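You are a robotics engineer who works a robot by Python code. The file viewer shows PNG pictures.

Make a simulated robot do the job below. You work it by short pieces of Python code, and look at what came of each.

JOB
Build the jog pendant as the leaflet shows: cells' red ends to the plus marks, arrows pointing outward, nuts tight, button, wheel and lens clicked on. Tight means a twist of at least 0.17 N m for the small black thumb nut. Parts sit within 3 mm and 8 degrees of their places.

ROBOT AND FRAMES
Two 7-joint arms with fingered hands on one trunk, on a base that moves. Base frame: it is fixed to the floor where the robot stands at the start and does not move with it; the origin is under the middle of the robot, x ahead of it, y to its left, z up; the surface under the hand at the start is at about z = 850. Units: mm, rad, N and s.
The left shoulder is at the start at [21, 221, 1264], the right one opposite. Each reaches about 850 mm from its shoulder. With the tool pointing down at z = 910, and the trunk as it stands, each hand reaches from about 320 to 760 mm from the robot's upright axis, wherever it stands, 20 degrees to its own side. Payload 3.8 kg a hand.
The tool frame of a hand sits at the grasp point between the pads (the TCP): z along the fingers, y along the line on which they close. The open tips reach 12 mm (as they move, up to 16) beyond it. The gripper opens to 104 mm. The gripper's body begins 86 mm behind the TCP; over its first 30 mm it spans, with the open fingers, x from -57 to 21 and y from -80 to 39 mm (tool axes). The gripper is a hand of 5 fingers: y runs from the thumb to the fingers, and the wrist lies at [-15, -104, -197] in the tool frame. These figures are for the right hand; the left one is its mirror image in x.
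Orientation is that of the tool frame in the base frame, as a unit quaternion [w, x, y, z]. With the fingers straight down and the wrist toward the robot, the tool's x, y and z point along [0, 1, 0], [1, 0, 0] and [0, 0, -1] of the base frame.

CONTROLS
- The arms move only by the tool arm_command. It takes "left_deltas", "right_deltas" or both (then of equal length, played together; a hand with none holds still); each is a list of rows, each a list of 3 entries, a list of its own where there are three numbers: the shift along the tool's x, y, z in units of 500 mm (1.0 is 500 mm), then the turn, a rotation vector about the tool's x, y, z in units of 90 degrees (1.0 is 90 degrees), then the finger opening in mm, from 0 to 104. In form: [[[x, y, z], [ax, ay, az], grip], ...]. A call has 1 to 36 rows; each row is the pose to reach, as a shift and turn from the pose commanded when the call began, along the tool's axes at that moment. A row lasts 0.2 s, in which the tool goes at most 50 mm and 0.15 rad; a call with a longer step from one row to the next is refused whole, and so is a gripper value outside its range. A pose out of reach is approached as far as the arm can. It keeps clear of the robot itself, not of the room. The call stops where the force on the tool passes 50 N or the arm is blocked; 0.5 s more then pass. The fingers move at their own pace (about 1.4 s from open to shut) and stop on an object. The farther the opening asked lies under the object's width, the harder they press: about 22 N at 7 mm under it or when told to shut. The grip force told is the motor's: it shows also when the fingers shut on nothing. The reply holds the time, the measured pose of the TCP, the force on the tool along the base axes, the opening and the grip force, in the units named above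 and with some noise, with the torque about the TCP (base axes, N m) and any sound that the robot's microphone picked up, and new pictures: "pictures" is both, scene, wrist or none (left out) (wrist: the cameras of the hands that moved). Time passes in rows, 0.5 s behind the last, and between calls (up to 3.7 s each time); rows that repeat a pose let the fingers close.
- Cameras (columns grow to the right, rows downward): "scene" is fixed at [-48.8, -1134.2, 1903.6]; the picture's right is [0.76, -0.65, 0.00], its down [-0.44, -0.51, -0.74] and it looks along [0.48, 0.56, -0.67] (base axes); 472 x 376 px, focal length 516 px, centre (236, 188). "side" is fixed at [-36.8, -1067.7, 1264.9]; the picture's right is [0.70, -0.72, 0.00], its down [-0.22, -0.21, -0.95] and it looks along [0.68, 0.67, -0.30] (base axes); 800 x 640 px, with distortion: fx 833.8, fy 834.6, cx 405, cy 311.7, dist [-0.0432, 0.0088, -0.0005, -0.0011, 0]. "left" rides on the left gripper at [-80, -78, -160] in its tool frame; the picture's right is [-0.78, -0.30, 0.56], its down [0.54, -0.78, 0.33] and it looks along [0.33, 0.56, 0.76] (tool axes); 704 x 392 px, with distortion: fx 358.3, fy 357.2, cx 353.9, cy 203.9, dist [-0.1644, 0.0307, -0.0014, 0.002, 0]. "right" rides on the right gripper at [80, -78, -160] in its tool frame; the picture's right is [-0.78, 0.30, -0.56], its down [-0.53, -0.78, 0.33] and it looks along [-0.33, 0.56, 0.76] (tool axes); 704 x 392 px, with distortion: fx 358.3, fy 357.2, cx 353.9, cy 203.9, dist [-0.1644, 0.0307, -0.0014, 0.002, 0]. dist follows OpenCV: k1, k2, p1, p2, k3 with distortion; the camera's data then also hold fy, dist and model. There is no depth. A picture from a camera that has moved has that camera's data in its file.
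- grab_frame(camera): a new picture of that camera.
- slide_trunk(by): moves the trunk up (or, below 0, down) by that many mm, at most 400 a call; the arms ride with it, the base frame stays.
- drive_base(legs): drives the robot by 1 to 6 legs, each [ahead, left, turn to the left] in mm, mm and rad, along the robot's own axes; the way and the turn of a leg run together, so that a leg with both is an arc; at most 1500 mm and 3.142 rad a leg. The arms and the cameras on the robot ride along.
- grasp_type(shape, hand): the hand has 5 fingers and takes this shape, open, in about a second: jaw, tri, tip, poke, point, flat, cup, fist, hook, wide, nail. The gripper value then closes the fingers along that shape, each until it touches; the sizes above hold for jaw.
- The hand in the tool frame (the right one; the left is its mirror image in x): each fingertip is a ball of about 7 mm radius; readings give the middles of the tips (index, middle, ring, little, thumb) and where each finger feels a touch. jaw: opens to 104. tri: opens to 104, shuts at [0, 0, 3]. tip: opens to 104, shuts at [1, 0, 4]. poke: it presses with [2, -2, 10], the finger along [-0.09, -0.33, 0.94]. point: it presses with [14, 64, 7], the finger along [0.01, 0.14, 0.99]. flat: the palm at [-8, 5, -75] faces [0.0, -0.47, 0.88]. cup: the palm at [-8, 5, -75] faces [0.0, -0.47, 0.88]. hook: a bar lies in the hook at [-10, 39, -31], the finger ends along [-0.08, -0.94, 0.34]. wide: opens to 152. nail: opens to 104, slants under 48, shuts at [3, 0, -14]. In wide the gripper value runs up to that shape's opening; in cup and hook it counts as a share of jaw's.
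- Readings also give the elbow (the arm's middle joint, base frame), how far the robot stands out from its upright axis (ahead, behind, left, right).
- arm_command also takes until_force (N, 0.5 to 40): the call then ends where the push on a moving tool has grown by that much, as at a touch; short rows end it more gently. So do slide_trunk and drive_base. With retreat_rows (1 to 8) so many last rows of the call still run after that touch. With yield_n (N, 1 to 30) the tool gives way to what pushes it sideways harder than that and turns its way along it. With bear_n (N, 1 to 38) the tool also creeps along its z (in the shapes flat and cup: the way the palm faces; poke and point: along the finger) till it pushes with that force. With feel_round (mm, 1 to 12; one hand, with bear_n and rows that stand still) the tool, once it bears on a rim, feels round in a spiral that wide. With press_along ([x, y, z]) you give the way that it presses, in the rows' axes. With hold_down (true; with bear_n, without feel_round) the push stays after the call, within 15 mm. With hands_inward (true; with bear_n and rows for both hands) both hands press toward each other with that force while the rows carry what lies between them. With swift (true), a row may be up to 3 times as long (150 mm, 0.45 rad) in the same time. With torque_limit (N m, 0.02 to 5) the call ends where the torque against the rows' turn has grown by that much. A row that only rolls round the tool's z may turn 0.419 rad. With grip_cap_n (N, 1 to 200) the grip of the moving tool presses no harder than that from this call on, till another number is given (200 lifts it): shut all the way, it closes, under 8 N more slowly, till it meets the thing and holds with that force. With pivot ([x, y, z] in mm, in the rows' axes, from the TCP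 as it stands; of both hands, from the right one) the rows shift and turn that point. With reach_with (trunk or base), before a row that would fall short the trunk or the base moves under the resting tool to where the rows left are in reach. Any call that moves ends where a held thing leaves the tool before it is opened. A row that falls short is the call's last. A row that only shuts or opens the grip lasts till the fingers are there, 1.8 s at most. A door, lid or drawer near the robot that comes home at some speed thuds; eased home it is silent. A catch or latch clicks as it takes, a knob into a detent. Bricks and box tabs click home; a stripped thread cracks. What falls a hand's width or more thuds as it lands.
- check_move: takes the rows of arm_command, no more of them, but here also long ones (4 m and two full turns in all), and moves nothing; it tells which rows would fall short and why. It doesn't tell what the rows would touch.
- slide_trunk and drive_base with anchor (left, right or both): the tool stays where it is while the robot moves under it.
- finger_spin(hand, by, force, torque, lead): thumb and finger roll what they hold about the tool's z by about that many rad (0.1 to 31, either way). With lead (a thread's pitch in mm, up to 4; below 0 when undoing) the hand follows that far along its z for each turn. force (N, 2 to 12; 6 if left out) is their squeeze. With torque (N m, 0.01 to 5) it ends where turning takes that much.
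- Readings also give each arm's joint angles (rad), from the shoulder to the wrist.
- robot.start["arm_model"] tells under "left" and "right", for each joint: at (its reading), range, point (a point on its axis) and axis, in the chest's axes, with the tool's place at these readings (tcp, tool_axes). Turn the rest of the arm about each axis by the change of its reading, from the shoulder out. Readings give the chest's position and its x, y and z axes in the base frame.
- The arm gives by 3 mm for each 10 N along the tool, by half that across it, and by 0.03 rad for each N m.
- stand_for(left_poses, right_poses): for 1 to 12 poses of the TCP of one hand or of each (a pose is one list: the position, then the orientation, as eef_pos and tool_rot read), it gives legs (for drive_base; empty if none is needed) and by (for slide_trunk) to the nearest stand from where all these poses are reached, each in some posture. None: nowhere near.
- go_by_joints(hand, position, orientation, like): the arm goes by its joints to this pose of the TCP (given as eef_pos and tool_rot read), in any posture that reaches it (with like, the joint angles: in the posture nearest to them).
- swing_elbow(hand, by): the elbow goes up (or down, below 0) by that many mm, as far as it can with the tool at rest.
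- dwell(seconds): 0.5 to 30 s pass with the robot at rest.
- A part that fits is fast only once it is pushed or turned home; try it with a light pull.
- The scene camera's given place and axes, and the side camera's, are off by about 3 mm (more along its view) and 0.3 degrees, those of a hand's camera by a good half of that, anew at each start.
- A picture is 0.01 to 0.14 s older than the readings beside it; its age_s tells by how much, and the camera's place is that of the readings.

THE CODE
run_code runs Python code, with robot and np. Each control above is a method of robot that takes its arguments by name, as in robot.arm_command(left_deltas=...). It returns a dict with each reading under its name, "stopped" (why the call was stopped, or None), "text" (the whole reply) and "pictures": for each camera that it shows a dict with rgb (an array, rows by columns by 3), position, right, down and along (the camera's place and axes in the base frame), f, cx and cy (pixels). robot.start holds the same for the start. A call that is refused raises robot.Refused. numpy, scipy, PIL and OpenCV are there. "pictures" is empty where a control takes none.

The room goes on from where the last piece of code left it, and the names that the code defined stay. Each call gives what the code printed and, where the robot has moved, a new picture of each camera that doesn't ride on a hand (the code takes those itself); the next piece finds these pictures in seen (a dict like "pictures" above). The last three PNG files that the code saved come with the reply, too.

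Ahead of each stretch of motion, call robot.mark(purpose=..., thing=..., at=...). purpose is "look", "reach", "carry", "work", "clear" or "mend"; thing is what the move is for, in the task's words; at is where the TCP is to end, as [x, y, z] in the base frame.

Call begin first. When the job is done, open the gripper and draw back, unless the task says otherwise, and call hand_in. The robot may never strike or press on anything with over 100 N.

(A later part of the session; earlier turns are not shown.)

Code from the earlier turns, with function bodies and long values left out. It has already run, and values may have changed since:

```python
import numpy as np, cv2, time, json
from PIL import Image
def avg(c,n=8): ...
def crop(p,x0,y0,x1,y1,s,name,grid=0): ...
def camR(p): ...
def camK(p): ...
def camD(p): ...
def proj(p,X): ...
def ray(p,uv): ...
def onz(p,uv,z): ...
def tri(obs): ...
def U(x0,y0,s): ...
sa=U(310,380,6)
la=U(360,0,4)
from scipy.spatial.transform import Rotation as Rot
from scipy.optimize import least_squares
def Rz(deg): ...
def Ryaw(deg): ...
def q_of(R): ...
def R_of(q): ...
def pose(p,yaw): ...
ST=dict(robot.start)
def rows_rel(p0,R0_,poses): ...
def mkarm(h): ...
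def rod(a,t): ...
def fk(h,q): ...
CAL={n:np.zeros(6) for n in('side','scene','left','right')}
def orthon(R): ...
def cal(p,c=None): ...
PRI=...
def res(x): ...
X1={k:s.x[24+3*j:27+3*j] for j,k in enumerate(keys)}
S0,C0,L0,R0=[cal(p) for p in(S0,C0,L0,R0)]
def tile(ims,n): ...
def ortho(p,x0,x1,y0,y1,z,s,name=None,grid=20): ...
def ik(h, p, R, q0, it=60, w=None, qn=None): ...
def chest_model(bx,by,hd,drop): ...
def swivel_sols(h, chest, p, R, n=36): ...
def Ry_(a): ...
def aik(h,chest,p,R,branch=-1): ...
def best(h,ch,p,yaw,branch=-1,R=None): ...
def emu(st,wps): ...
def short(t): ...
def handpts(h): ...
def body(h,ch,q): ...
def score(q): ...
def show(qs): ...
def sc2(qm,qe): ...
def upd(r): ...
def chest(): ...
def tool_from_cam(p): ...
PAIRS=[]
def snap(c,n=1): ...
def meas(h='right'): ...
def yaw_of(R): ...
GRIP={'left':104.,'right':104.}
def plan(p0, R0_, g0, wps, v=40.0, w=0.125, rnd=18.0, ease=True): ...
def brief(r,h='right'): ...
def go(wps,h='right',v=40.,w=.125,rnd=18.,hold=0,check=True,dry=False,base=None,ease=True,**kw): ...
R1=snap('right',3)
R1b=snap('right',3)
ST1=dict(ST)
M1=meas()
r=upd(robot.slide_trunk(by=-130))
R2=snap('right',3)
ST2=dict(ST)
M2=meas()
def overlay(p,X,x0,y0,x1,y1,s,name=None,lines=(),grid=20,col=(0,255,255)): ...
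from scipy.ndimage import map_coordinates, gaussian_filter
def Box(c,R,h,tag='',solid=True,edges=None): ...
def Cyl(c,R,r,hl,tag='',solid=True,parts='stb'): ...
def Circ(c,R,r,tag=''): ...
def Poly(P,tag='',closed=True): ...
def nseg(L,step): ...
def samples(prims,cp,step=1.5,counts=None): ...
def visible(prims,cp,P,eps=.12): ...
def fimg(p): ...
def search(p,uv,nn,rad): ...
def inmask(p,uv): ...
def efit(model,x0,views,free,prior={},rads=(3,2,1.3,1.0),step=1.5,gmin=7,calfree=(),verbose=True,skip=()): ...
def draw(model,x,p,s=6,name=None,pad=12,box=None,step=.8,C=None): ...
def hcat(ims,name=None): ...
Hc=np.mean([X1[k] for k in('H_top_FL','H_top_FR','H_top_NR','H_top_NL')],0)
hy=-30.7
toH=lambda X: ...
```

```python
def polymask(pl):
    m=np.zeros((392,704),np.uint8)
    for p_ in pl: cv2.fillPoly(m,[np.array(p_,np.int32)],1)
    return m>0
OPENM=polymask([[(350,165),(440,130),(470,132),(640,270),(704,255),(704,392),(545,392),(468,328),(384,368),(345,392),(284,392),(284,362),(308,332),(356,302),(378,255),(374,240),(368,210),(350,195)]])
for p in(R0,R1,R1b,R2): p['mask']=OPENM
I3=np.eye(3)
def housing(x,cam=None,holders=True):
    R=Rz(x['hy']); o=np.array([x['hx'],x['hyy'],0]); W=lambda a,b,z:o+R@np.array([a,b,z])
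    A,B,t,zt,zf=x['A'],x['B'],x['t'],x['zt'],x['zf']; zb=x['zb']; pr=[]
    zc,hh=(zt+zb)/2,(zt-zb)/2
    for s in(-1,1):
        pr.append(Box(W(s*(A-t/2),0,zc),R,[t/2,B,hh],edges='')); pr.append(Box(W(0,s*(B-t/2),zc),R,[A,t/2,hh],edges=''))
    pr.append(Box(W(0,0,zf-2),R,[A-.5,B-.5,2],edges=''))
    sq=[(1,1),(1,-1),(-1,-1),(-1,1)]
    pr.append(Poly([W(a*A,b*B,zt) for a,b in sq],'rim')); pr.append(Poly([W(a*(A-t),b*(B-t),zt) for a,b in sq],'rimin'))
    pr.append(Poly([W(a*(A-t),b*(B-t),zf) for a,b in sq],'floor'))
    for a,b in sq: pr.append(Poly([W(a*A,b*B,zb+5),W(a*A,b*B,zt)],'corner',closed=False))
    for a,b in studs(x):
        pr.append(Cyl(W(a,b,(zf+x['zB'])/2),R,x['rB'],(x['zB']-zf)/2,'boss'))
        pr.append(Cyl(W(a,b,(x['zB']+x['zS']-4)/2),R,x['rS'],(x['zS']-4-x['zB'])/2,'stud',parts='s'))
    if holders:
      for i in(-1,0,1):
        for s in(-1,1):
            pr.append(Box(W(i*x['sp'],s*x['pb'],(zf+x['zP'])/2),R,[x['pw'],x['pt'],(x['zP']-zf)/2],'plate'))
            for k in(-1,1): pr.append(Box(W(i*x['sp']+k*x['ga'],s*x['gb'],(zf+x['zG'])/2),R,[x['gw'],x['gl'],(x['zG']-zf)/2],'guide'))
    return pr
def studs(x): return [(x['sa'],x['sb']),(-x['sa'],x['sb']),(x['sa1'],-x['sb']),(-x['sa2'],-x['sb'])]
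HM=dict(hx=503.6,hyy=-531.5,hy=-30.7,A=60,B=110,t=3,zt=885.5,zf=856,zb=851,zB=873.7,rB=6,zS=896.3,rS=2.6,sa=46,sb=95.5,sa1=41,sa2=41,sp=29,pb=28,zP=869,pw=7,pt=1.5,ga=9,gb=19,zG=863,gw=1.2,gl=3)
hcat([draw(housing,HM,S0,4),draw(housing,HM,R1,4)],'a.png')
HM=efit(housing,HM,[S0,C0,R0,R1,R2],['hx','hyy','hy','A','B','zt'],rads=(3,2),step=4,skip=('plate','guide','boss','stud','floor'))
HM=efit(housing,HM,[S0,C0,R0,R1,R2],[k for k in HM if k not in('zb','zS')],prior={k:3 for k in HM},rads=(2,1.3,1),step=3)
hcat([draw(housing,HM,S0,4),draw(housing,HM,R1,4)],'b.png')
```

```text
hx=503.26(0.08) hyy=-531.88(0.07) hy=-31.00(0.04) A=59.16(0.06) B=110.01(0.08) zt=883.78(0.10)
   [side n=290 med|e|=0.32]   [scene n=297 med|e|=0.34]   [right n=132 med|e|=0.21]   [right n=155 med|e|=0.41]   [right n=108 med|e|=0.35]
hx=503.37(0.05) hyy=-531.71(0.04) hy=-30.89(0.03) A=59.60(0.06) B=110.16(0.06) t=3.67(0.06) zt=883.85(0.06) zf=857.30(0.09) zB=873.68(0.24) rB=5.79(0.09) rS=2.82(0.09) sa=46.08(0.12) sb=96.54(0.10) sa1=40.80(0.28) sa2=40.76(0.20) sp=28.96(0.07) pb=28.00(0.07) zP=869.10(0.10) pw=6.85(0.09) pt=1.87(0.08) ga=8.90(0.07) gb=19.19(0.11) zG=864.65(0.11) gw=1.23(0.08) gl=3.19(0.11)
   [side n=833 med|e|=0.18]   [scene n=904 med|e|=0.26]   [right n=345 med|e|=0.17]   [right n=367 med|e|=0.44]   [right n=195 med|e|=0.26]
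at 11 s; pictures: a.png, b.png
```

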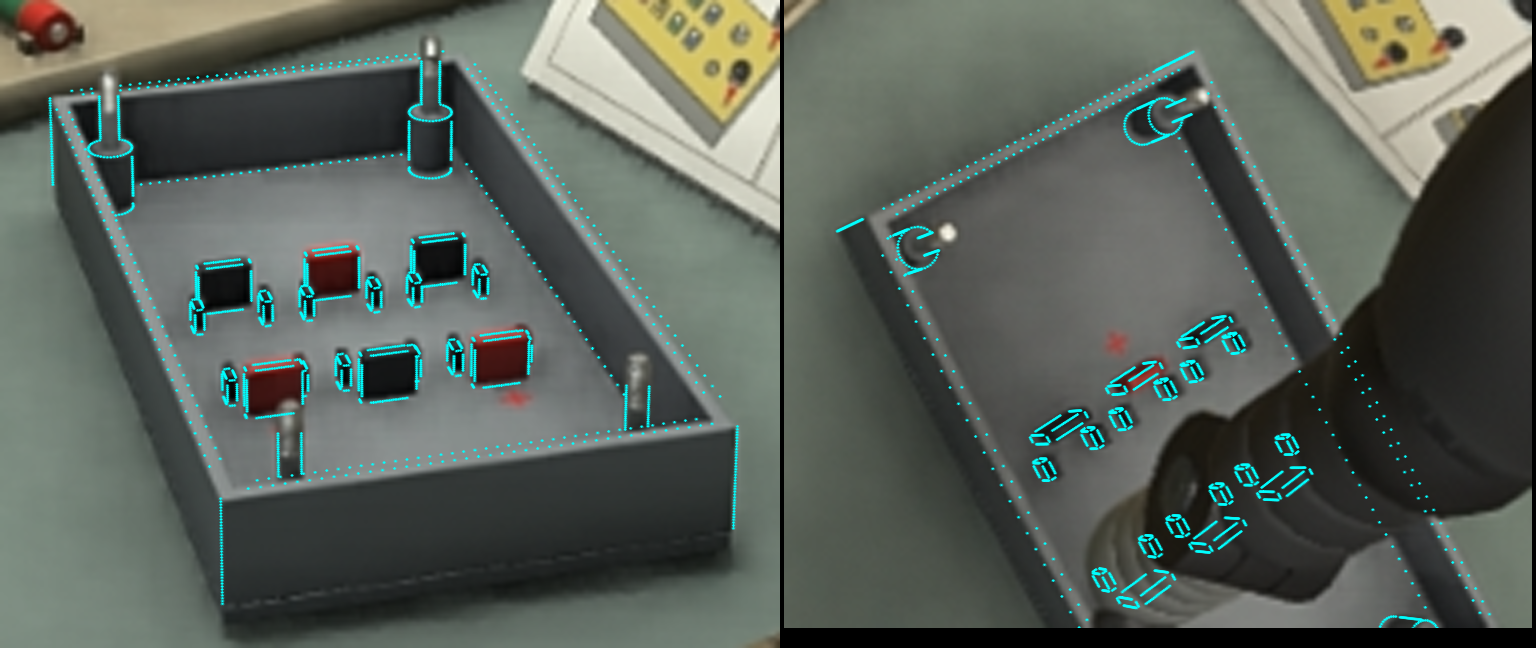

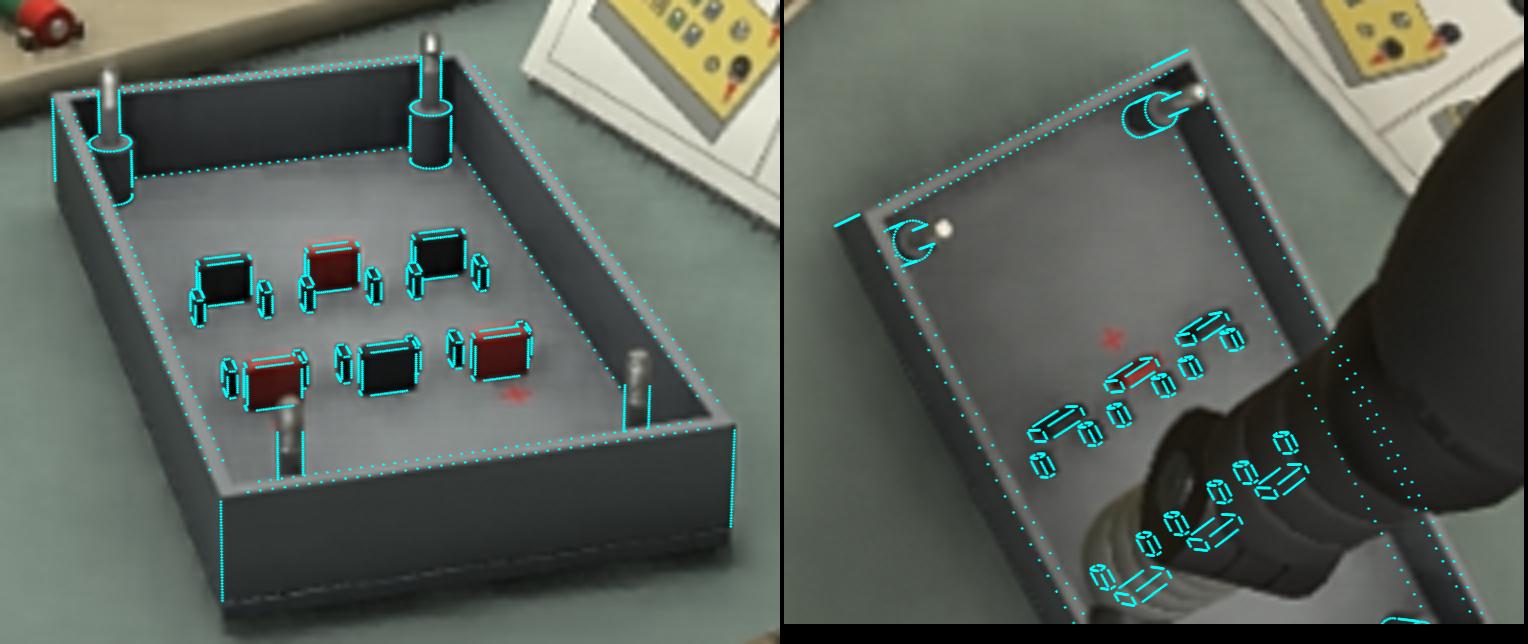

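```python
def cell(x,cam=None):
    # cy = direction of the red end
    d=Rz(x['cy'])@Rot.from_euler('y',x.get('pit',0),degrees=True).as_matrix(); R=np.c_[d[:,1],d[:,2],d[:,0]]; c=np.array([x['x'],x['y'],x['z']]); a=R[:,2]
    return [Cyl(c,R,x['r'],x['hl'],'cell'),Circ(c+a*(x['hl']-x['red']),R,x['r']+.02,'red')]
CE={}
for k,(cx,cy),vs in(('c1',(577.5,-308.5),[S0,R0,R1b,R2,C0]),('c2',(686,-258),[S0,R0,R1b,R2,L0,C0]),('c3',(595,17),[S0,R0,L0])):
    x=dict(x=cx,y=cy,z=863,cy=-101,r=7.2,hl=24.5,red=13)
    x=efit(cell,x,vs,['x','y','z','cy'],rads=(4,3),verbose=False)
    CE[k]=efit(cell,x,vs,['x','y','z','cy','r','hl','red'],rads=(2,1.3,1))
hcat([draw(cell,CE['c1'],R2,7),draw(cell,CE['c1'],S0,7),draw(cell,CE['c2'],R2,7),draw(cell,CE['c3'],L0,7)],'a.png')
x,C=efit(housing,HM,[S0,C0,R0,R1b,R2],[k for k in HM if k not in('zb','zS')],prior={k:3 for k in HM},rads=(1.3,1),step=3,calfree=('right','side','scene'))
```

```text
x=579.38(0.15) y=-308.54(0.10) z=861.66(0.23) cy=-101.95(0.26) r=6.94(0.05) hl=24.18(0.10) red=13.19(0.21)
   [side n=124 med|e|=0.36]   [right n=126 med|e|=0.24]   [right n=124 med|e|=0.16]   [right n=124 med|e|=0.14]   [scene n=124 med|e|=0.35]
x=683.74(0.15) y=-260.64(0.10) z=862.64(0.18) cy=-101.82(0.32) r=6.82(0.06) hl=23.99(0.10) red=13.15(0.21)
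   [side n=120 med|e|=0.46]   [right n=124 med|e|=0.20]   [right n=121 med|e|=0.16]   [right n=125 med|e|=0.22]   [left n=111 med|e|=0.30]   [scene n=125 med|e|=0.20]
x=595.90(0.16) y=17.59(0.21) z=861.91(0.24) cy=-102.31(0.36) r=6.95(0.08) hl=24.07(0.20) red=13.30(0.33)
   [side n=120 med|e|=0.15]   [right n=99 med|e|=0.09]   [left n=115 med|e|=0.13]
hx=505.54(1.09) hyy=-530.49(1.05) hy=-30.70(0.06) A=60.39(0.09) B=110.92(0.14) t=3.68(0.06) zt=882.03(0.98) zf=855.33(1.00) zB=871.87(1.00) rB=5.89(0.08) rS=2.90(0.08) sa=46.44(0.12) sb=97.15(0.14) sa1=41.19(0.28) sa2=41.37(0.19) sp=29.28(0.07) pb=28.30(0.08) zP=867.40(0.99) pw=6.85(0.07) pt=1.91(0.07) ga=9.04(0.07) gb=19.40(0.10) zG=862.81(0.99) gw=1.27(0.07) gl=3.21(0.10)
   [side n=842 med|e|=0.14]   [scene n=915 med|e|=0.15]   [right n=344 med|e|=0.20]   [right n=441 med|e|=0.16]   [right n=253 med|e|=0.13]
   cal right [-1.64 -2.53 -1.88  0.05  0.01 -0.17]
   cal side [-0.26 -2.11 -7.12 -0.06  0.03 -0.04]
   cal scene [ 1.1  -0.53 -4.81  0.06  0.26 -0.22]
at 11 s; pictures: a.png
```

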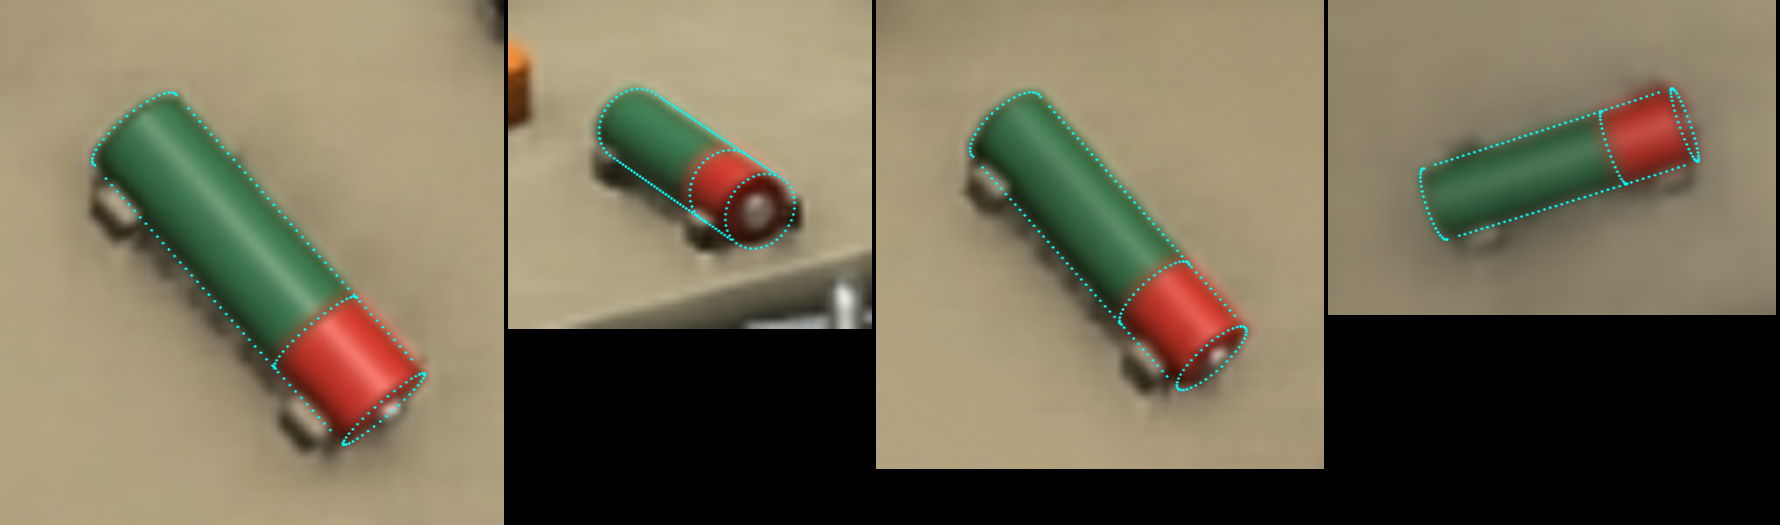

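```python
robot.mark(purpose='reach',thing='first cell',at=[579,-309,867])
r=go([([579.3,-309.2,930],-12,32),([579.3,-309.2,895],-12,28)])
print(r['right_fingertips'])
R3=snap('right',3); S3=snap('side',4); M3=meas()
def tips(M=None,r=None):
    p,R=meas() if M is None else M
    return np.array((r or ST)['right_fingertips'])@R.T+p
def ring(c,p,r=7):
    d=c-p['position']; d/=np.linalg.norm(d); a=np.cross(d,[0,0,1]); a/=np.linalg.norm(a); b=np.cross(d,a); t=np.linspace(0,2*np.pi,40)[:,None]
    return c+r*(np.cos(t)*a+np.sin(t)*b)
tp=tips(M3)
overlay(R3,[M3[0]],230,150,480,392,4,'a.png',lines=[ring(tp[i],R3) for i in(0,4)])
overlay(S3,[M3[0]],230,220,400,410,6,'b.png',lines=[ring(tp[i],S3) for i in(0,4)])
```

```text
t 13.3 stopped: None | pos [578.8, -307.0, 894.8] F [0.3, -0.2, -0.3] T [-0.01, -0.02, 0.0] w 33.1 gf 0.2 | q [0.675, 1.037, -0.511, 2.25, 0.644, -1.616, 1.075] elbow [276.3, -544.8, 993.4]
   > right joints allow a turn about the tool's z of: [1.745, -4.014]
   at [ 579.84 -309.23  895.13] yaw -12.18 off [ 0.54 -0.03  0.13] turn off [ 0.11  0.08 -0.18] 6 rows
[[0.5, 20.4, 4.7], [-8.6, -4.1, -46.5], [-25.1, -6.8, -56.1], [-36.3, -7.9, -62.1], [0.0, -24.4, 2.0]]
at 13 s; pictures: scene, side, a.png, b.png
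```

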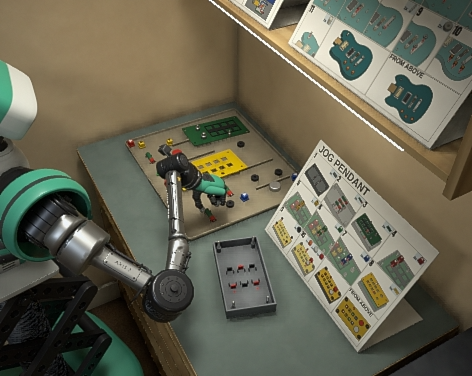

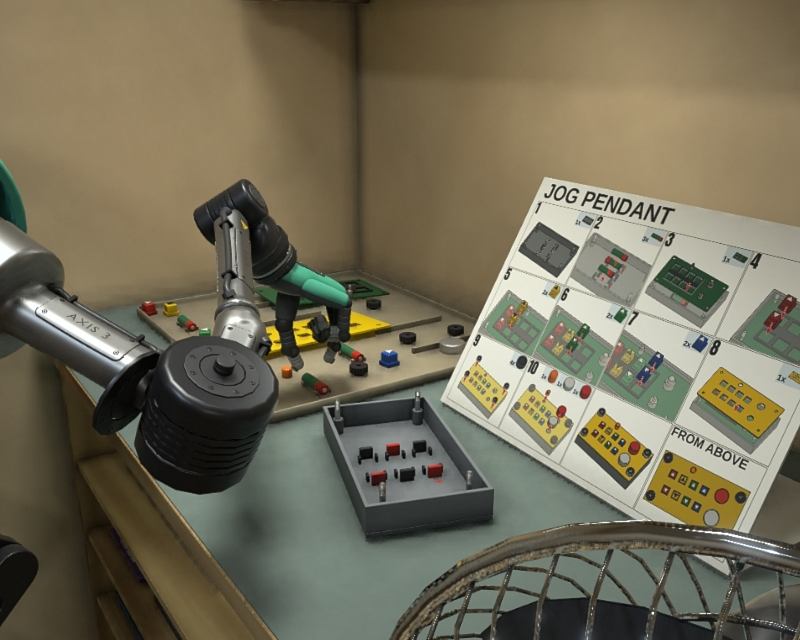

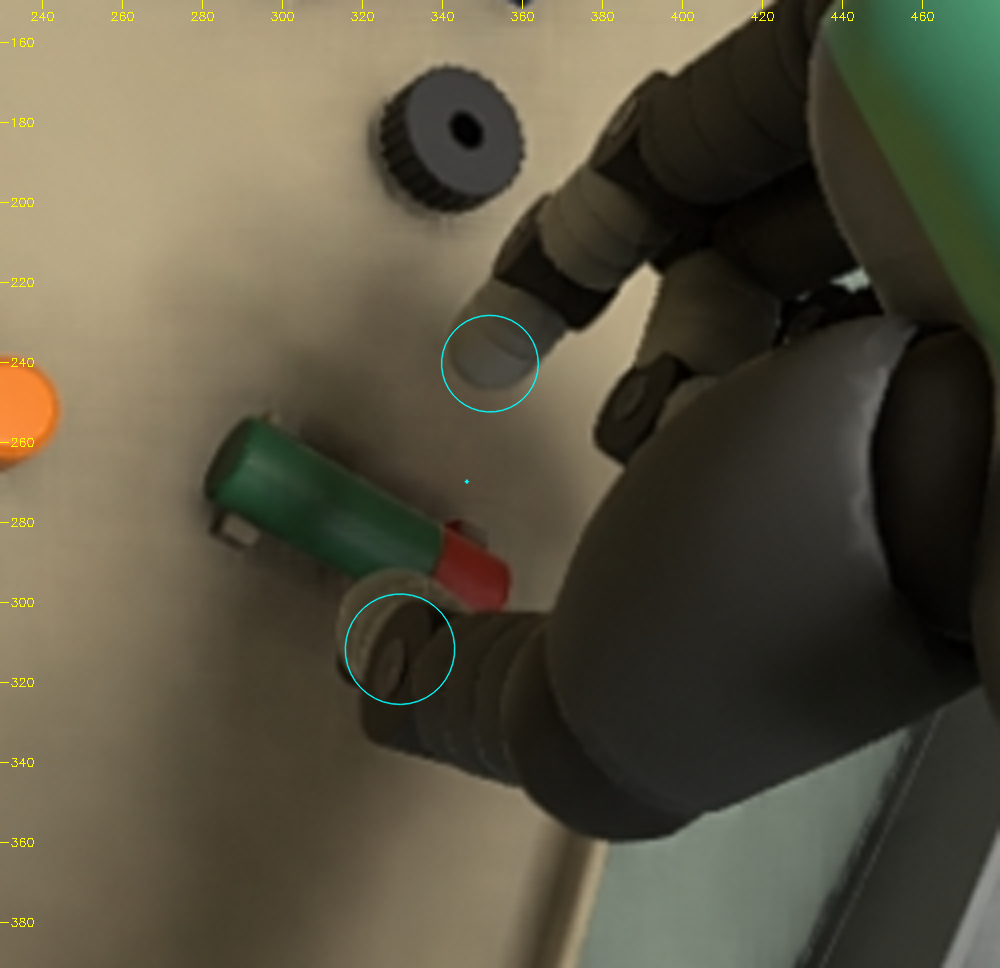

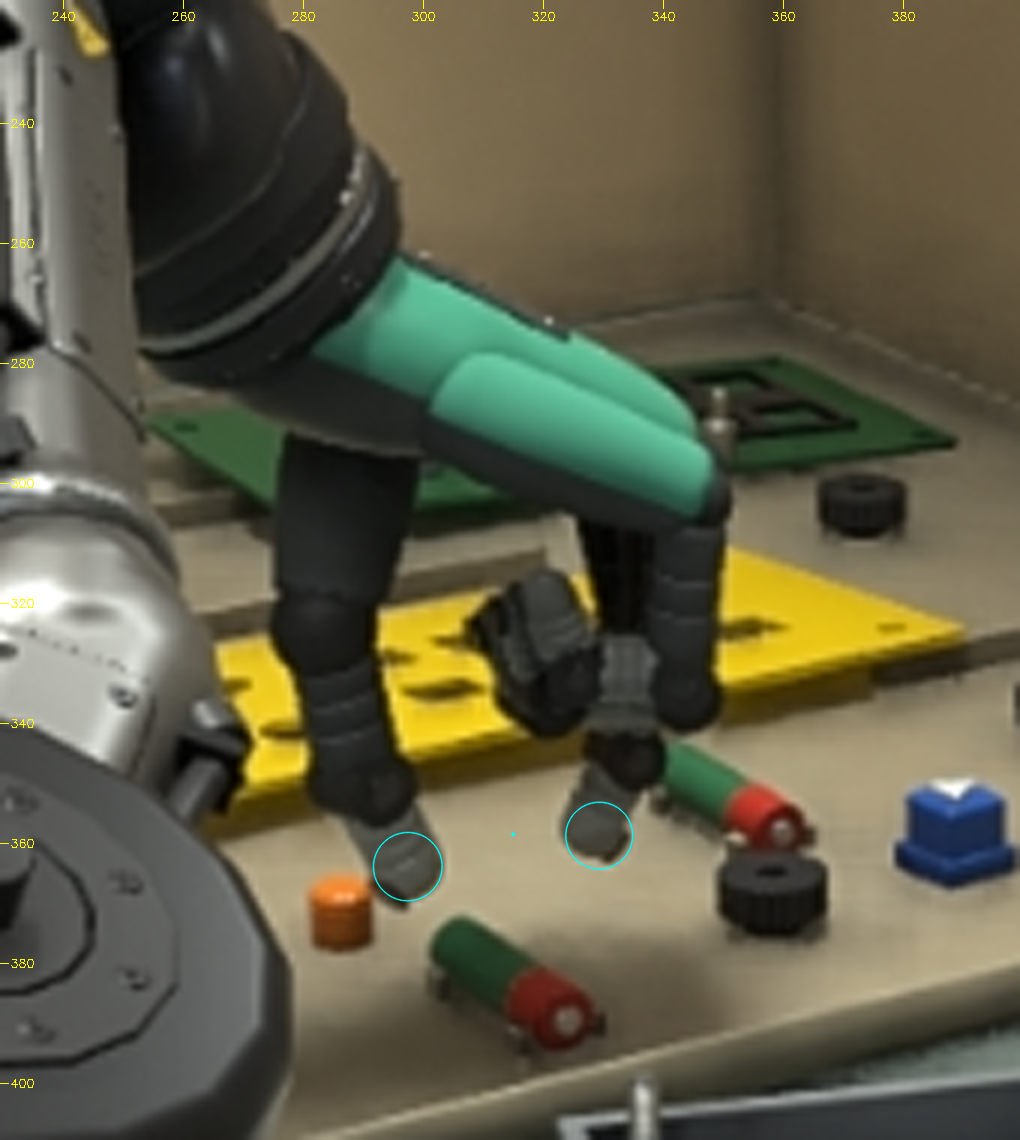

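```python
def tipsnow():
    c=robot.check_move(right_deltas=[[[0,0,0],[0,0,0],GRIP['right']]])
    return np.array(c['right fingertips at the last pose, as now bent (base frame)'])
tp=tipsnow(); print(tp,(tp-M3[0])@M3[1])
def handmask(p,M,tt,rad=(15,17)):
    # tt: fingertips in the tool frame
    m=np.zeros((392,704),np.uint8)
    cv2.fillPoly(m,[np.array([(428,150),(440,130),(470,132),(640,270),(704,255),(704,392),(545,392),(468,328),(430,352),(384,364),(360,345),(362,300),(378,262),(374,250),(390,235),(390,215)],np.int32)],1)
    W=lambda t:np.array(t,float)@M[1].T+M[0]
    i,t=np.array(tt[0],float),np.array(tt[4],float)
    for chain,rs in(([i,i+[0,7,-15],(i+[0,11,-37])*[1,.8,1]+[0,7,0],[4,33,-80]],[8,9,10,12]),([t,t+[0,-11,-16],(t+[0,-14,-45])*[1,.6,1]+[0,-16,0],[0,-45,-85]],[8.5,10.5,12,14])):
        for k in range(3):
            for s in np.linspace(0,1,8):
                c=W(np.array(chain[k])*(1-s)+np.array(chain[k+1])*s); r_=rs[k]*(1-s)+rs[k+1]*s
                uv=proj(p,c); cv2.circle(m,(int(uv[0]),int(uv[1])),int(r_*p['f']/np.linalg.norm(c-p['position'])+1.5),1,-1)
    return m>0
R3['mask']=handmask(R3,M3,(tp-M3[0])@M3[1])
x=efit(cell,CE['c1'],[R3],['x','y','cy'],rads=(3,2,1.2))
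x2=efit(cell,CE['c1'],[R3,R2,R1b,S0],['x','y','z','cy','r','hl'],rads=(3,2,1.2))
v=R3['rgb'].copy(); v[R3['mask']]=v[R3['mask']]*.7+[60,0,0]
hcat([draw(cell,x,R3,5,box=[270,200,400,350]),overlay(dict(R3,rgb=v),[M3[0]],270,200,400,350,5,lines=[ring(tp[i],R3) for i in(0,4)],grid=10)],'a.png')
```

```text
[[ 600. -311.  890.]
 [ 573. -316.  941.]
 [ 567. -331.  950.]
 [ 564. -341.  956.]
 [ 556. -302.  892.]] [[  2.51  20.09   5.1 ]
 [ -7.99  -5.34 -45.87]
 [-23.9   -8.05 -54.9 ]
 [-34.3   -8.88 -60.91]
 [  2.03 -24.82   3.18]]
x=579.85(0.09) y=-307.97(0.18) cy=-102.07(0.40)
   [right n=70 med|e|=0.27]
x=579.61(0.12) y=-308.51(0.09) z=861.44(0.22) cy=-101.86(0.22) r=7.01(0.05) hl=24.15(0.09)
   [right n=69 med|e|=0.34]   [right n=123 med|e|=0.13]   [right n=124 med|e|=0.12]   [side n=124 med|e|=0.40]
at 13 s; pictures: scene, side, a.png
```

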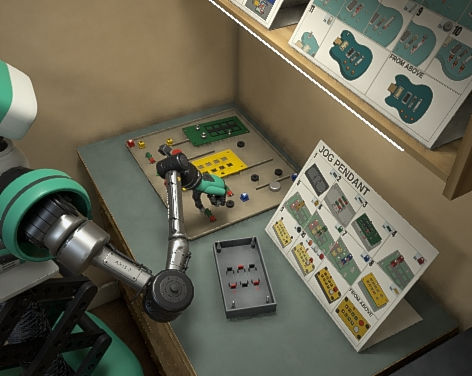

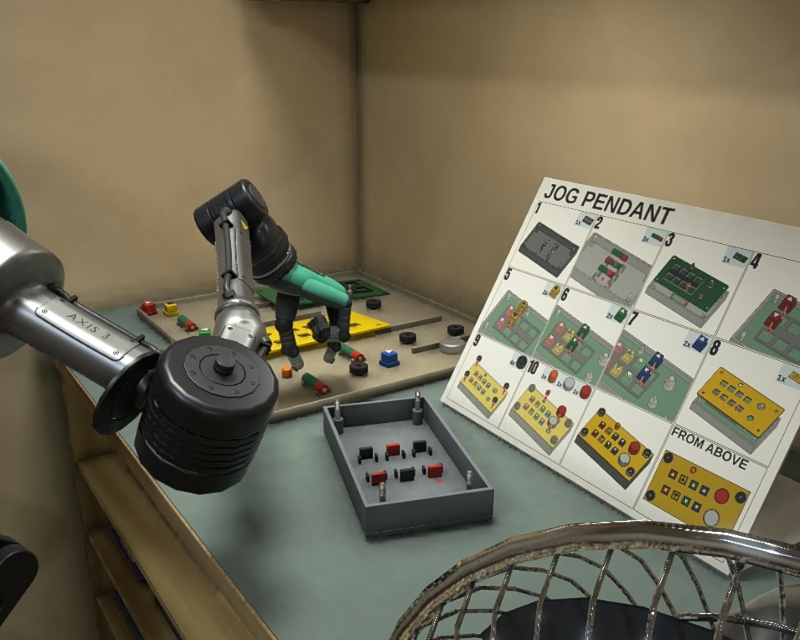

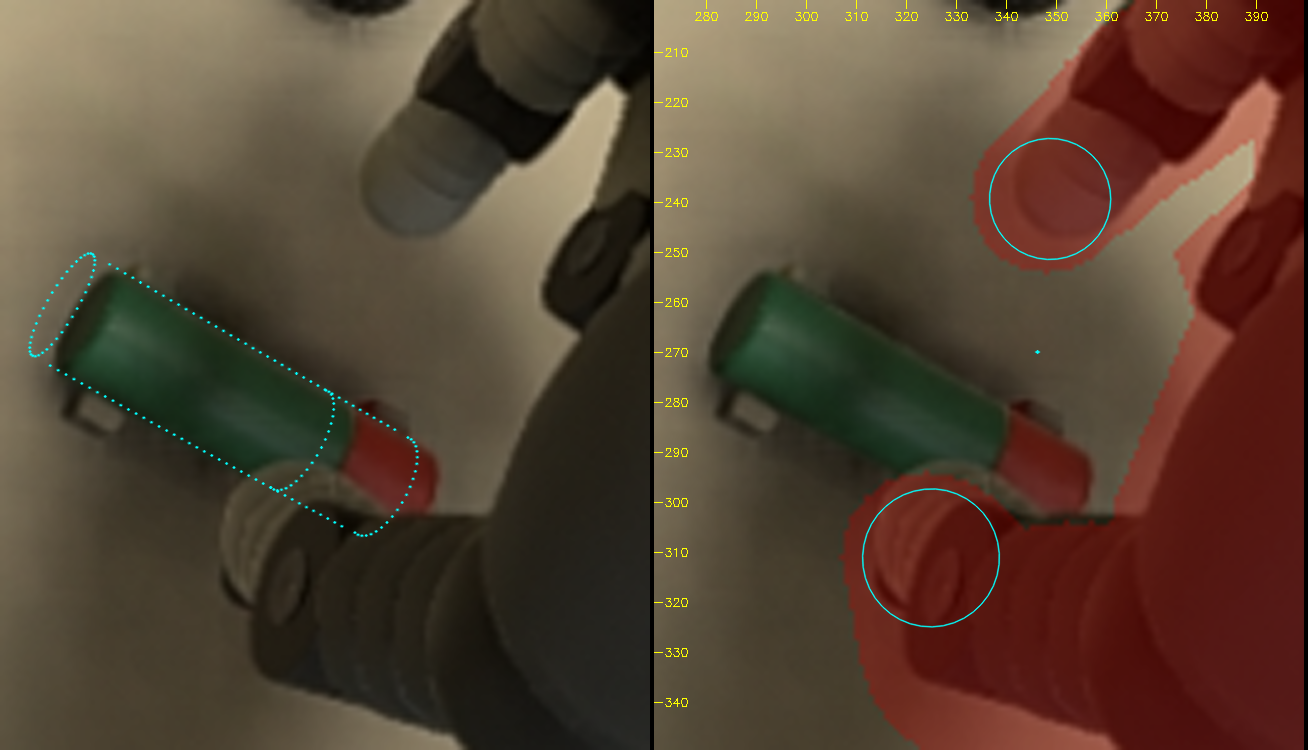

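```python
for nm,M,s_ in(('0',tool_from_cam(R0),robot.start),('1',M1,ST1),('2',M2,ST2),('3',M3,ST)):
    Rq=R_of(s_['right_tool_rot']); cp=np.array(s_['chest position']); Rc=orthon(np.array(s_['chest axes']).T); p,R,_,_=fk('right',np.array(s_['right_joint angles']))
    print(nm,M[0],'eef-cam (world)',np.array(s_['right_eef_pos'])-M[0],'(tool)',M[1].T@(np.array(s_['right_eef_pos'])-M[0]),'rot',np.degrees(Rot.from_matrix(M[1].T@Rq).as_rotvec()),'fk-cam',Rc@p+cp-M[0],np.degrees(Rot.from_matrix(M[1].T@orthon(Rc@R)).as_rotvec()))
x=dict(CE['c1']); x['y']-=3; x['x']-=.6
x=efit(cell,x,[R3],['x','y','cy'],rads=(3,2,1.2))
overlay(R3,list(X1.values()),0,0,704,392,2,'a.png')
print(meas())
```

```text
0 [ 379.9 -352.5 1117.3] eef-cam (world) [ 0.  -0.6 -0.5] (tool) [-0.6  0.   0.5] rot [-0.08  0.08 -0.  ] fk-cam [-1.55  1.   -0.02] [ 0.05 -0.    0.12]
1 [ 487.63 -413.6  1117.23] eef-cam (world) [-0.83  1.7   0.47] (tool) [ 1.77 -0.67 -0.48] rot [0.04 0.05 0.12] fk-cam [-1.98  0.78  1.38] [0.05 0.07 0.23]
2 [ 486.69 -414.06  989.01] eef-cam (world) [-1.49  2.26 -0.41] (tool) [ 2.38 -1.28  0.4 ] rot [ 0.01 -0.01  0.24] fk-cam [-1.46  2.28  0.83] [-0.06 -0.06  0.13]
3 [ 579.84 -309.23  895.13] eef-cam (world) [-1.04  2.23 -0.33] (tool) [ 1.96 -1.49  0.34] rot [-0.01 -0.02  0.16] fk-cam [-0.61  2.25 -0.23] [-0.07 -0.02  0.01]
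x=579.01(0.10) y=-311.40(0.09) cy=-101.81(0.40)
   [right n=94 med|e|=0.30]
(array([ 579.84, -309.23,  895.13]), array([[ 0.21,  0.98, -0.  ],
       [ 0.98, -0.21,  0.  ],
       [ 0.  , -0.  , -1.  ]]))
at 13 s; pictures: a.png
```

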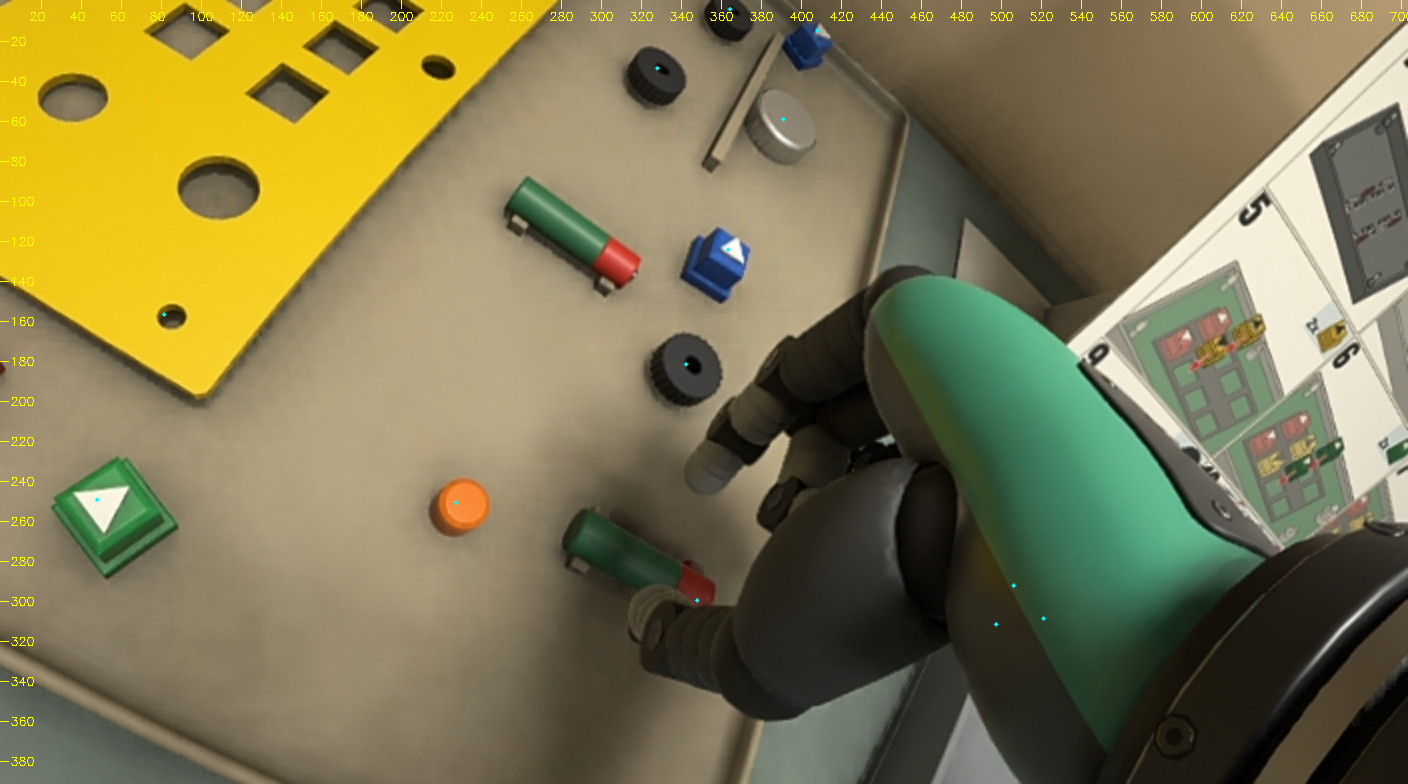

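```python
def pose6(x,pre=''):
    R=Rz(x[pre+'yaw'])@Rot.from_euler('xy',[x[pre+'rx'],x[pre+'ry']],degrees=True).as_matrix()
    return np.array([x[pre+'x'],x[pre+'y'],x[pre+'z']]),R
def onplane(p,uv,o,R):
    d=ray(p,uv); t=((o-p['position'])@R[:,2])/(d@R[:,2]); return ((p['position']+d*t[:,None]-o)@R)[:,:2]
def kabsch(A,B):
    A=np.array(A,float);B=np.array(B,float);a,b=A.mean(0),B.mean(0); u,s,vt=np.linalg.svd((B-b).T@(A-a)); D=np.diag([1,1,np.linalg.det(u@vt)]); R=u@D@vt; return b-R@a,R
o,R=kabsch([[-41,-96,0],[41,-96,0],[46,96,0],[-46,96,0]],[X1['cov_h%d'%i] for i in(1,2,3,4)])
def to6(o,R):
    e=Rot.from_matrix(R).as_euler('xyz',degrees=True); return dict(x=o[0],y=o[1],z=o[2],yaw=e[2],rx=e[0],ry=e[1])
CV=to6(o,R); print(CV)
print(onplane(L0,[la(*u) for u in[(631,394),(660,453),(691,514),(723,578),(730,343),(763,401),(797,462),(832,527),(856,386),(907,619),(755,686),(706,873),(1094,714),(790,206),(494,371)]],o,R))
ob,Rb=kabsch([[-41,-96,0],[41,-96,0],[46,96,0]],[X1['b_h%d'%i] for i in(1,2,3)]); BD=to6(ob,Rb); print(BD)
print(onplane(L0,[la(*u) for u in[(155,728),(417,623),(304,252),(94,360),(112,365)]],ob,Rb))
print(onplane(L0,[la(*u) for u in[(138,368),(270,304),(323,494),(175,559)]],ob+3*Rb[:,2],Rb))
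print([(Rb.T@(X1[k]-ob)).round(1) for k in('stemB','stemW','stemL')])
```

```text
{'x': np.float64(701.5623028592465), 'y': np.float64(-144.4280181412059), 'z': np.float64(863.4645440735864), 'yaw': np.float64(-101.81692983031441), 'rx': np.float64(0.23441423593157082), 'ry': np.float64(-4.593715943393982)}
[[ -19.12   68.4 ]
 [ -19.29   39.84]
 [ -18.98   11.73]
 [ -18.62  -16.08]
 [  18.81   68.06]
 [  18.91   39.77]
 [  19.02   11.8 ]
 [  19.03  -16.18]
 [  47.21   28.29]
 [  26.14  -56.86]
 [ -23.76  -56.77]
 [ -59.65 -109.12]
 [  60.48 -108.62]
 [  60.45  109.79]
 [ -59.96  108.56]]
{'x': np.float64(849.4945262803848), 'y': np.float64(-3.3347810116354273), 'z': np.float64(864.2771791609255), 'yaw': np.float64(-104.18948994764222), 'rx': np.float64(-3.2909849427133), 'ry': np.float64(-0.4312245235813635)}
[[ -53.18 -102.54]
 [  54.27 -103.08]
 [  52.89  103.46]
 [ -54.72  105.15]
 [ -46.18   96.02]]
[[-32.64  82.41]
 [ 32.89  79.82]
 [ 33.65 -31.87]
 [-31.68 -30.68]]
[array([ 27.1, -57.1,  19.1]), array([-23.4, -57.5,  20. ]), array([48. , 27.3, 19.9])]
at 13 s; pictures: none, as the robot has not moved
```

```python
def cover(x,cam=None,pre='cv'):
    o,R=pose6(x,pre); W=lambda a,b,z=0:o+R@np.array([a,b,z]); T_=x['cT']
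    pr=[Box(W(0,0,-T_/2),R,[x['cA'],x['cB'],T_/2],'cover',edges='t')]
    # holes: only the top rims, which are true edges all round
    for a in(-1,1):
        for j in range(4):
            ca_,cb=a*x['ka'],x['kb']-j*x['kp']; h=x['ch']
            pr.append(Poly([W(ca_+i*h,cb+k*h) for i,k in[(1,1),(1,-1),(-1,-1),(-1,1)]],'khole'))
    for a,b in studs(x): pr.append(Circ(W(a,b),R,x['crs'],'shole'))
    pr+=[Circ(W(x['La'],x['Lb']),R,x['crL'],'rhole'),Circ(W(x['Ba'],x['Bb']),R,x['crB'],'rhole'),Circ(W(x['Wa'],x['Wb']),R,x['crW'],'rhole')]
    return pr
G=dict(HM); G.update({'cv'+k:float(v) for k,v in CV.items()}); G.update(cT=3,cA=60,cB=110,ka=19,kb=68,kp=28,ch=9,crs=3.5,La=47,Lb=28,crL=6,Ba=26,Bb=-57,crB=10.5,Wa=-24,Wb=-57,crW=8.5)
cvp=['cv'+k for k in CV]
G=efit(cover,G,[R0,L0],cvp+['cA','cB','ka','kb','kp','ch','crs','La','Lb','crL','Ba','Bb','crB','Wa','Wb','crW'],rads=(2,1.3,1),step=3)
hcat([draw(cover,G,R0,4),draw(cover,G,R3,4)],'a.png')
for k in CE: G.update({k+j:v for j,v in CE[k].items()})
def sub(x,pre): return {k[len(pre):]:v for k,v in x.items() if k.startswith(pre)}
def scene_all(x,cam=None):
    pr=cover(x)+housing(x)
    for k in('c1','c2','c3'): pr+=cell(dict(sub(x,k),r=x['c1r'],hl=x['c1hl'],red=x['c1red'],z=x['c1z']))
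    return pr
def own(p,nm,c0=None):
    q=dict(p); q['name']=nm; CAL.setdefault(nm,(CAL[p['name']] if c0 is None else np.array(c0,float)).copy()); PRI[nm]=np.array([3,3,3,.15,.15,.15]); return q
V=[own(R0,'r0'),own(R1b,'r1'),own(R2,'r2'),own(R3,'r3',CAL['right']+[-2.2,-1.5,-1,0,0,0])]
G.update(A=60,B=110,cA=60,cB=110,sa=46,sb=96,sa1=41,sa2=41,sp=29)
t0=time.time()
fr=cvp+['hx','hyy','hy','zt','zf','zB','zP','zG','c1x','c1y','c1z','c2x','c2y','c3x','c3y']
G2,C=efit(scene_all,G,V+[S0,L0,C0],fr,rads=(2.5,1.5,1),step=4,calfree=('r0','r1','r2','r3','side','left','scene'))
print(time.time()-t0)
for p in V:
    q=cal(p,C[p['name']]); print(p['name'],'world shift',q['position']-p['raw']['position'])
```

```text
cvx=701.98(0.12) cvy=-144.50(0.05) cvz=863.33(0.13) cvyaw=-101.74(0.05) cvrx=0.02(0.10) cvry=-4.41(0.13) cA=60.27(0.08) cB=110.61(0.15) ka=19.01(0.07) kb=68.15(0.18) kp=28.10(0.08) ch=8.81(0.05) crs=3.04(0.11) La=47.11(0.28) Lb=28.07(0.33) crL=5.26(0.21) Ba=26.06(0.20) Bb=-57.29(0.23) crB=10.53(0.14) Wa=-24.01(0.22) Wb=-57.18(0.24) crW=8.66(0.15)
   [right n=425 med|e|=0.07]   [left n=452 med|e|=0.07]
cvx=701.50(1.08) cvy=-145.65(1.09) cvz=864.11(1.08) cvyaw=-101.77(0.07) cvrx=0.17(0.06) cvry=-4.44(0.07) hx=504.03(1.06) hyy=-532.39(1.05) hy=-30.84(0.06) zt=884.23(1.06) zf=857.80(1.06) zB=874.27(1.08) zP=869.69(1.07) zG=865.20(1.07) c1x=578.62(1.06) c1y=-309.29(1.06) c1z=862.75(1.08) c2x=683.58(1.08) c2y=-261.50(1.09) c3x=595.71(1.12) c3y=16.09(1.10)
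   [r0 n=756 med|e|=0.11]   [r1 n=845 med|e|=0.13]   [r2 n=378 med|e|=0.13]   [r3 n=244 med|e|=0.21]   [side n=1223 med|e|=0.14]   [left n=451 med|e|=0.11]   [scene n=1285 med|e|=0.15]
   cal r0 [ 0.93 -0.41  0.57  0.03  0.05 -0.15]
   cal r1 [ 0.01 -0.25 -0.69 -0.07  0.11 -0.01]
   cal r2 [ 0.1  -0.66 -0.04 -0.11  0.14 -0.13]
   cal r3 [-0.74 -0.46  0.36  0.07 -0.01 -0.08]
   cal side [-2.   -2.61 -4.01 -0.07  0.17 -0.02]
   cal left [ 0.9   0.13  1.69 -0.14  0.05 -0.12]
   cal scene [ 0.5  -0.38 -0.44  0.02  0.31 -0.13]
379.8681855201721
r0 world shift [ 0.91 -0.69  0.22]
r1 world shift [-0.22  0.34  0.61]
r2 world shift [0.49 0.33 0.3 ]
r3 world shift [ 0.48  0.61 -0.53]
at 13 s; pictures: a.png
```

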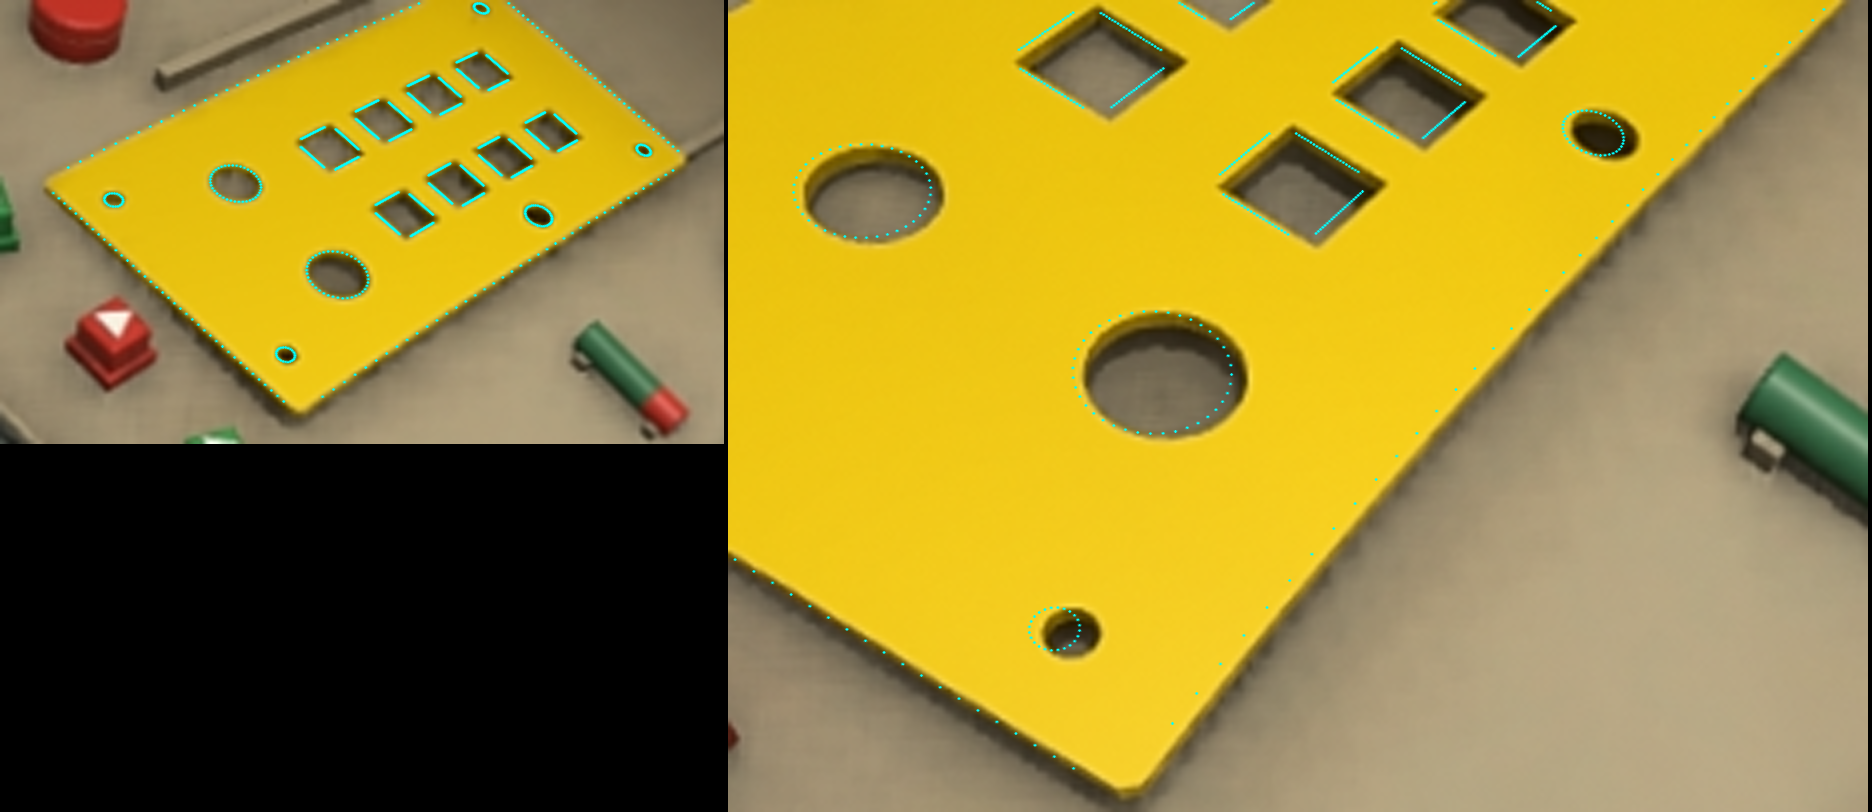

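```python
CAL['side']=C['side'].copy(); CAL['scene']=C['scene'].copy(); CAL['left']=C['left'].copy(); CAL['right']=np.array([0,-.4,0,0,.05,-.1])
G=G2; R3=cal(R3)
x=dict(CE['c1'],x=579,y=-311.4,z=862.7); x=efit(cell,x,[R3],['x','y','cy'],rads=(2,1.2))
c=np.array([x['x'],x['y'],x['z']])+Rz(x['cy'])@[.75,0,0]; yw=x['cy']+90
tgt=c-Ryaw(yw)@[.5,0,0]+[0,0,5.5]; print(tgt,yw)
def rawgo(poses,h='right',base=None,**kw):
    p0,R0_=meas(h) if base is None else base
    poses=[(np.array(p,float),Ryaw(R) if np.isscalar(R) else R,g) for p,R,g in poses]
    r=upd(robot.arm_command(**{h+'_deltas':rows_rel(p0,R0_,poses)},pictures='none',**kw)); GRIP[h]=poses[-1][2]
    brief(r,h); p,R=meas(h); PAIRS.append((h,p,R,r[h+'_eef_pos'],r[h+'_tool_rot']))
    print('   at',p,'yaw %.2f'%yaw_of(R),'off',p-poses[-1][0],'turn off',np.degrees(Rot.from_matrix(R@poses[-1][1].T).as_rotvec()),len(poses),'rows; tips',r[h+'_fingertips'][0],r[h+'_fingertips'][4])
    return r
def grab(tgt,R,g=0,cap=10,v=14,**kw):
    p0,R0_=meas(); R=Ryaw(R) if np.isscalar(R) else R
    ps=plan(p0,R0_,GRIP['right'],[(tgt,R,GRIP['right'])],v=v)
    return rawgo(ps+[ps[-1],(tgt,R,g),(tgt,R,g)],grip_cap_n=cap,**kw)
r=grab(tgt,yw)
R4=snap('right',3); S4=snap('side',4); M4=meas(); tp=tips(M4)
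hcat([overlay(R4,[M4[0]],280,190,420,350,5,lines=[ring(tp[i],R4) for i in(0,4)]),overlay(S4,[M4[0]],270,290,370,410,7,lines=[ring(tp[i],S4) for i in(0,4)])],'a.png')
```

```text
x=578.54(0.09) y=-310.40(0.10) cy=-102.14(0.39)
   [right n=95 med|e|=0.32]
[ 578.28 -311.62  868.2 ] -12.14469377003465
t 16.1 stopped: None | pos [576.6, -310.2, 867.6] F [0.8, -0.8, 2.3] T [-0.02, -0.01, -0.04] w 6.7 gf 9.5 | q [0.604, 1.054, -0.527, 2.246, 0.593, -1.545, 1.098] elbow [266.1, -549.1, 992.5]
   > right_mean force: [0.4, -0.27, 1.36]
   > right_touch: [[0.6, 6.5, 6.5], -, -, -, [0.0, -6.3, 3.6]]
   > right joints allow a turn about the tool's z of: [1.745, -4.014]
   at [ 578.9  -310.84  867.8 ] yaw -11.97 off [ 0.62  0.78 -0.4 ] turn off [ 0.03 -0.14  0.17] 7 rows; tips [0.8, 10.5, 3.8] [0.4, -11.5, 2.7]
at 16 s; pictures: scene, side, a.png
```

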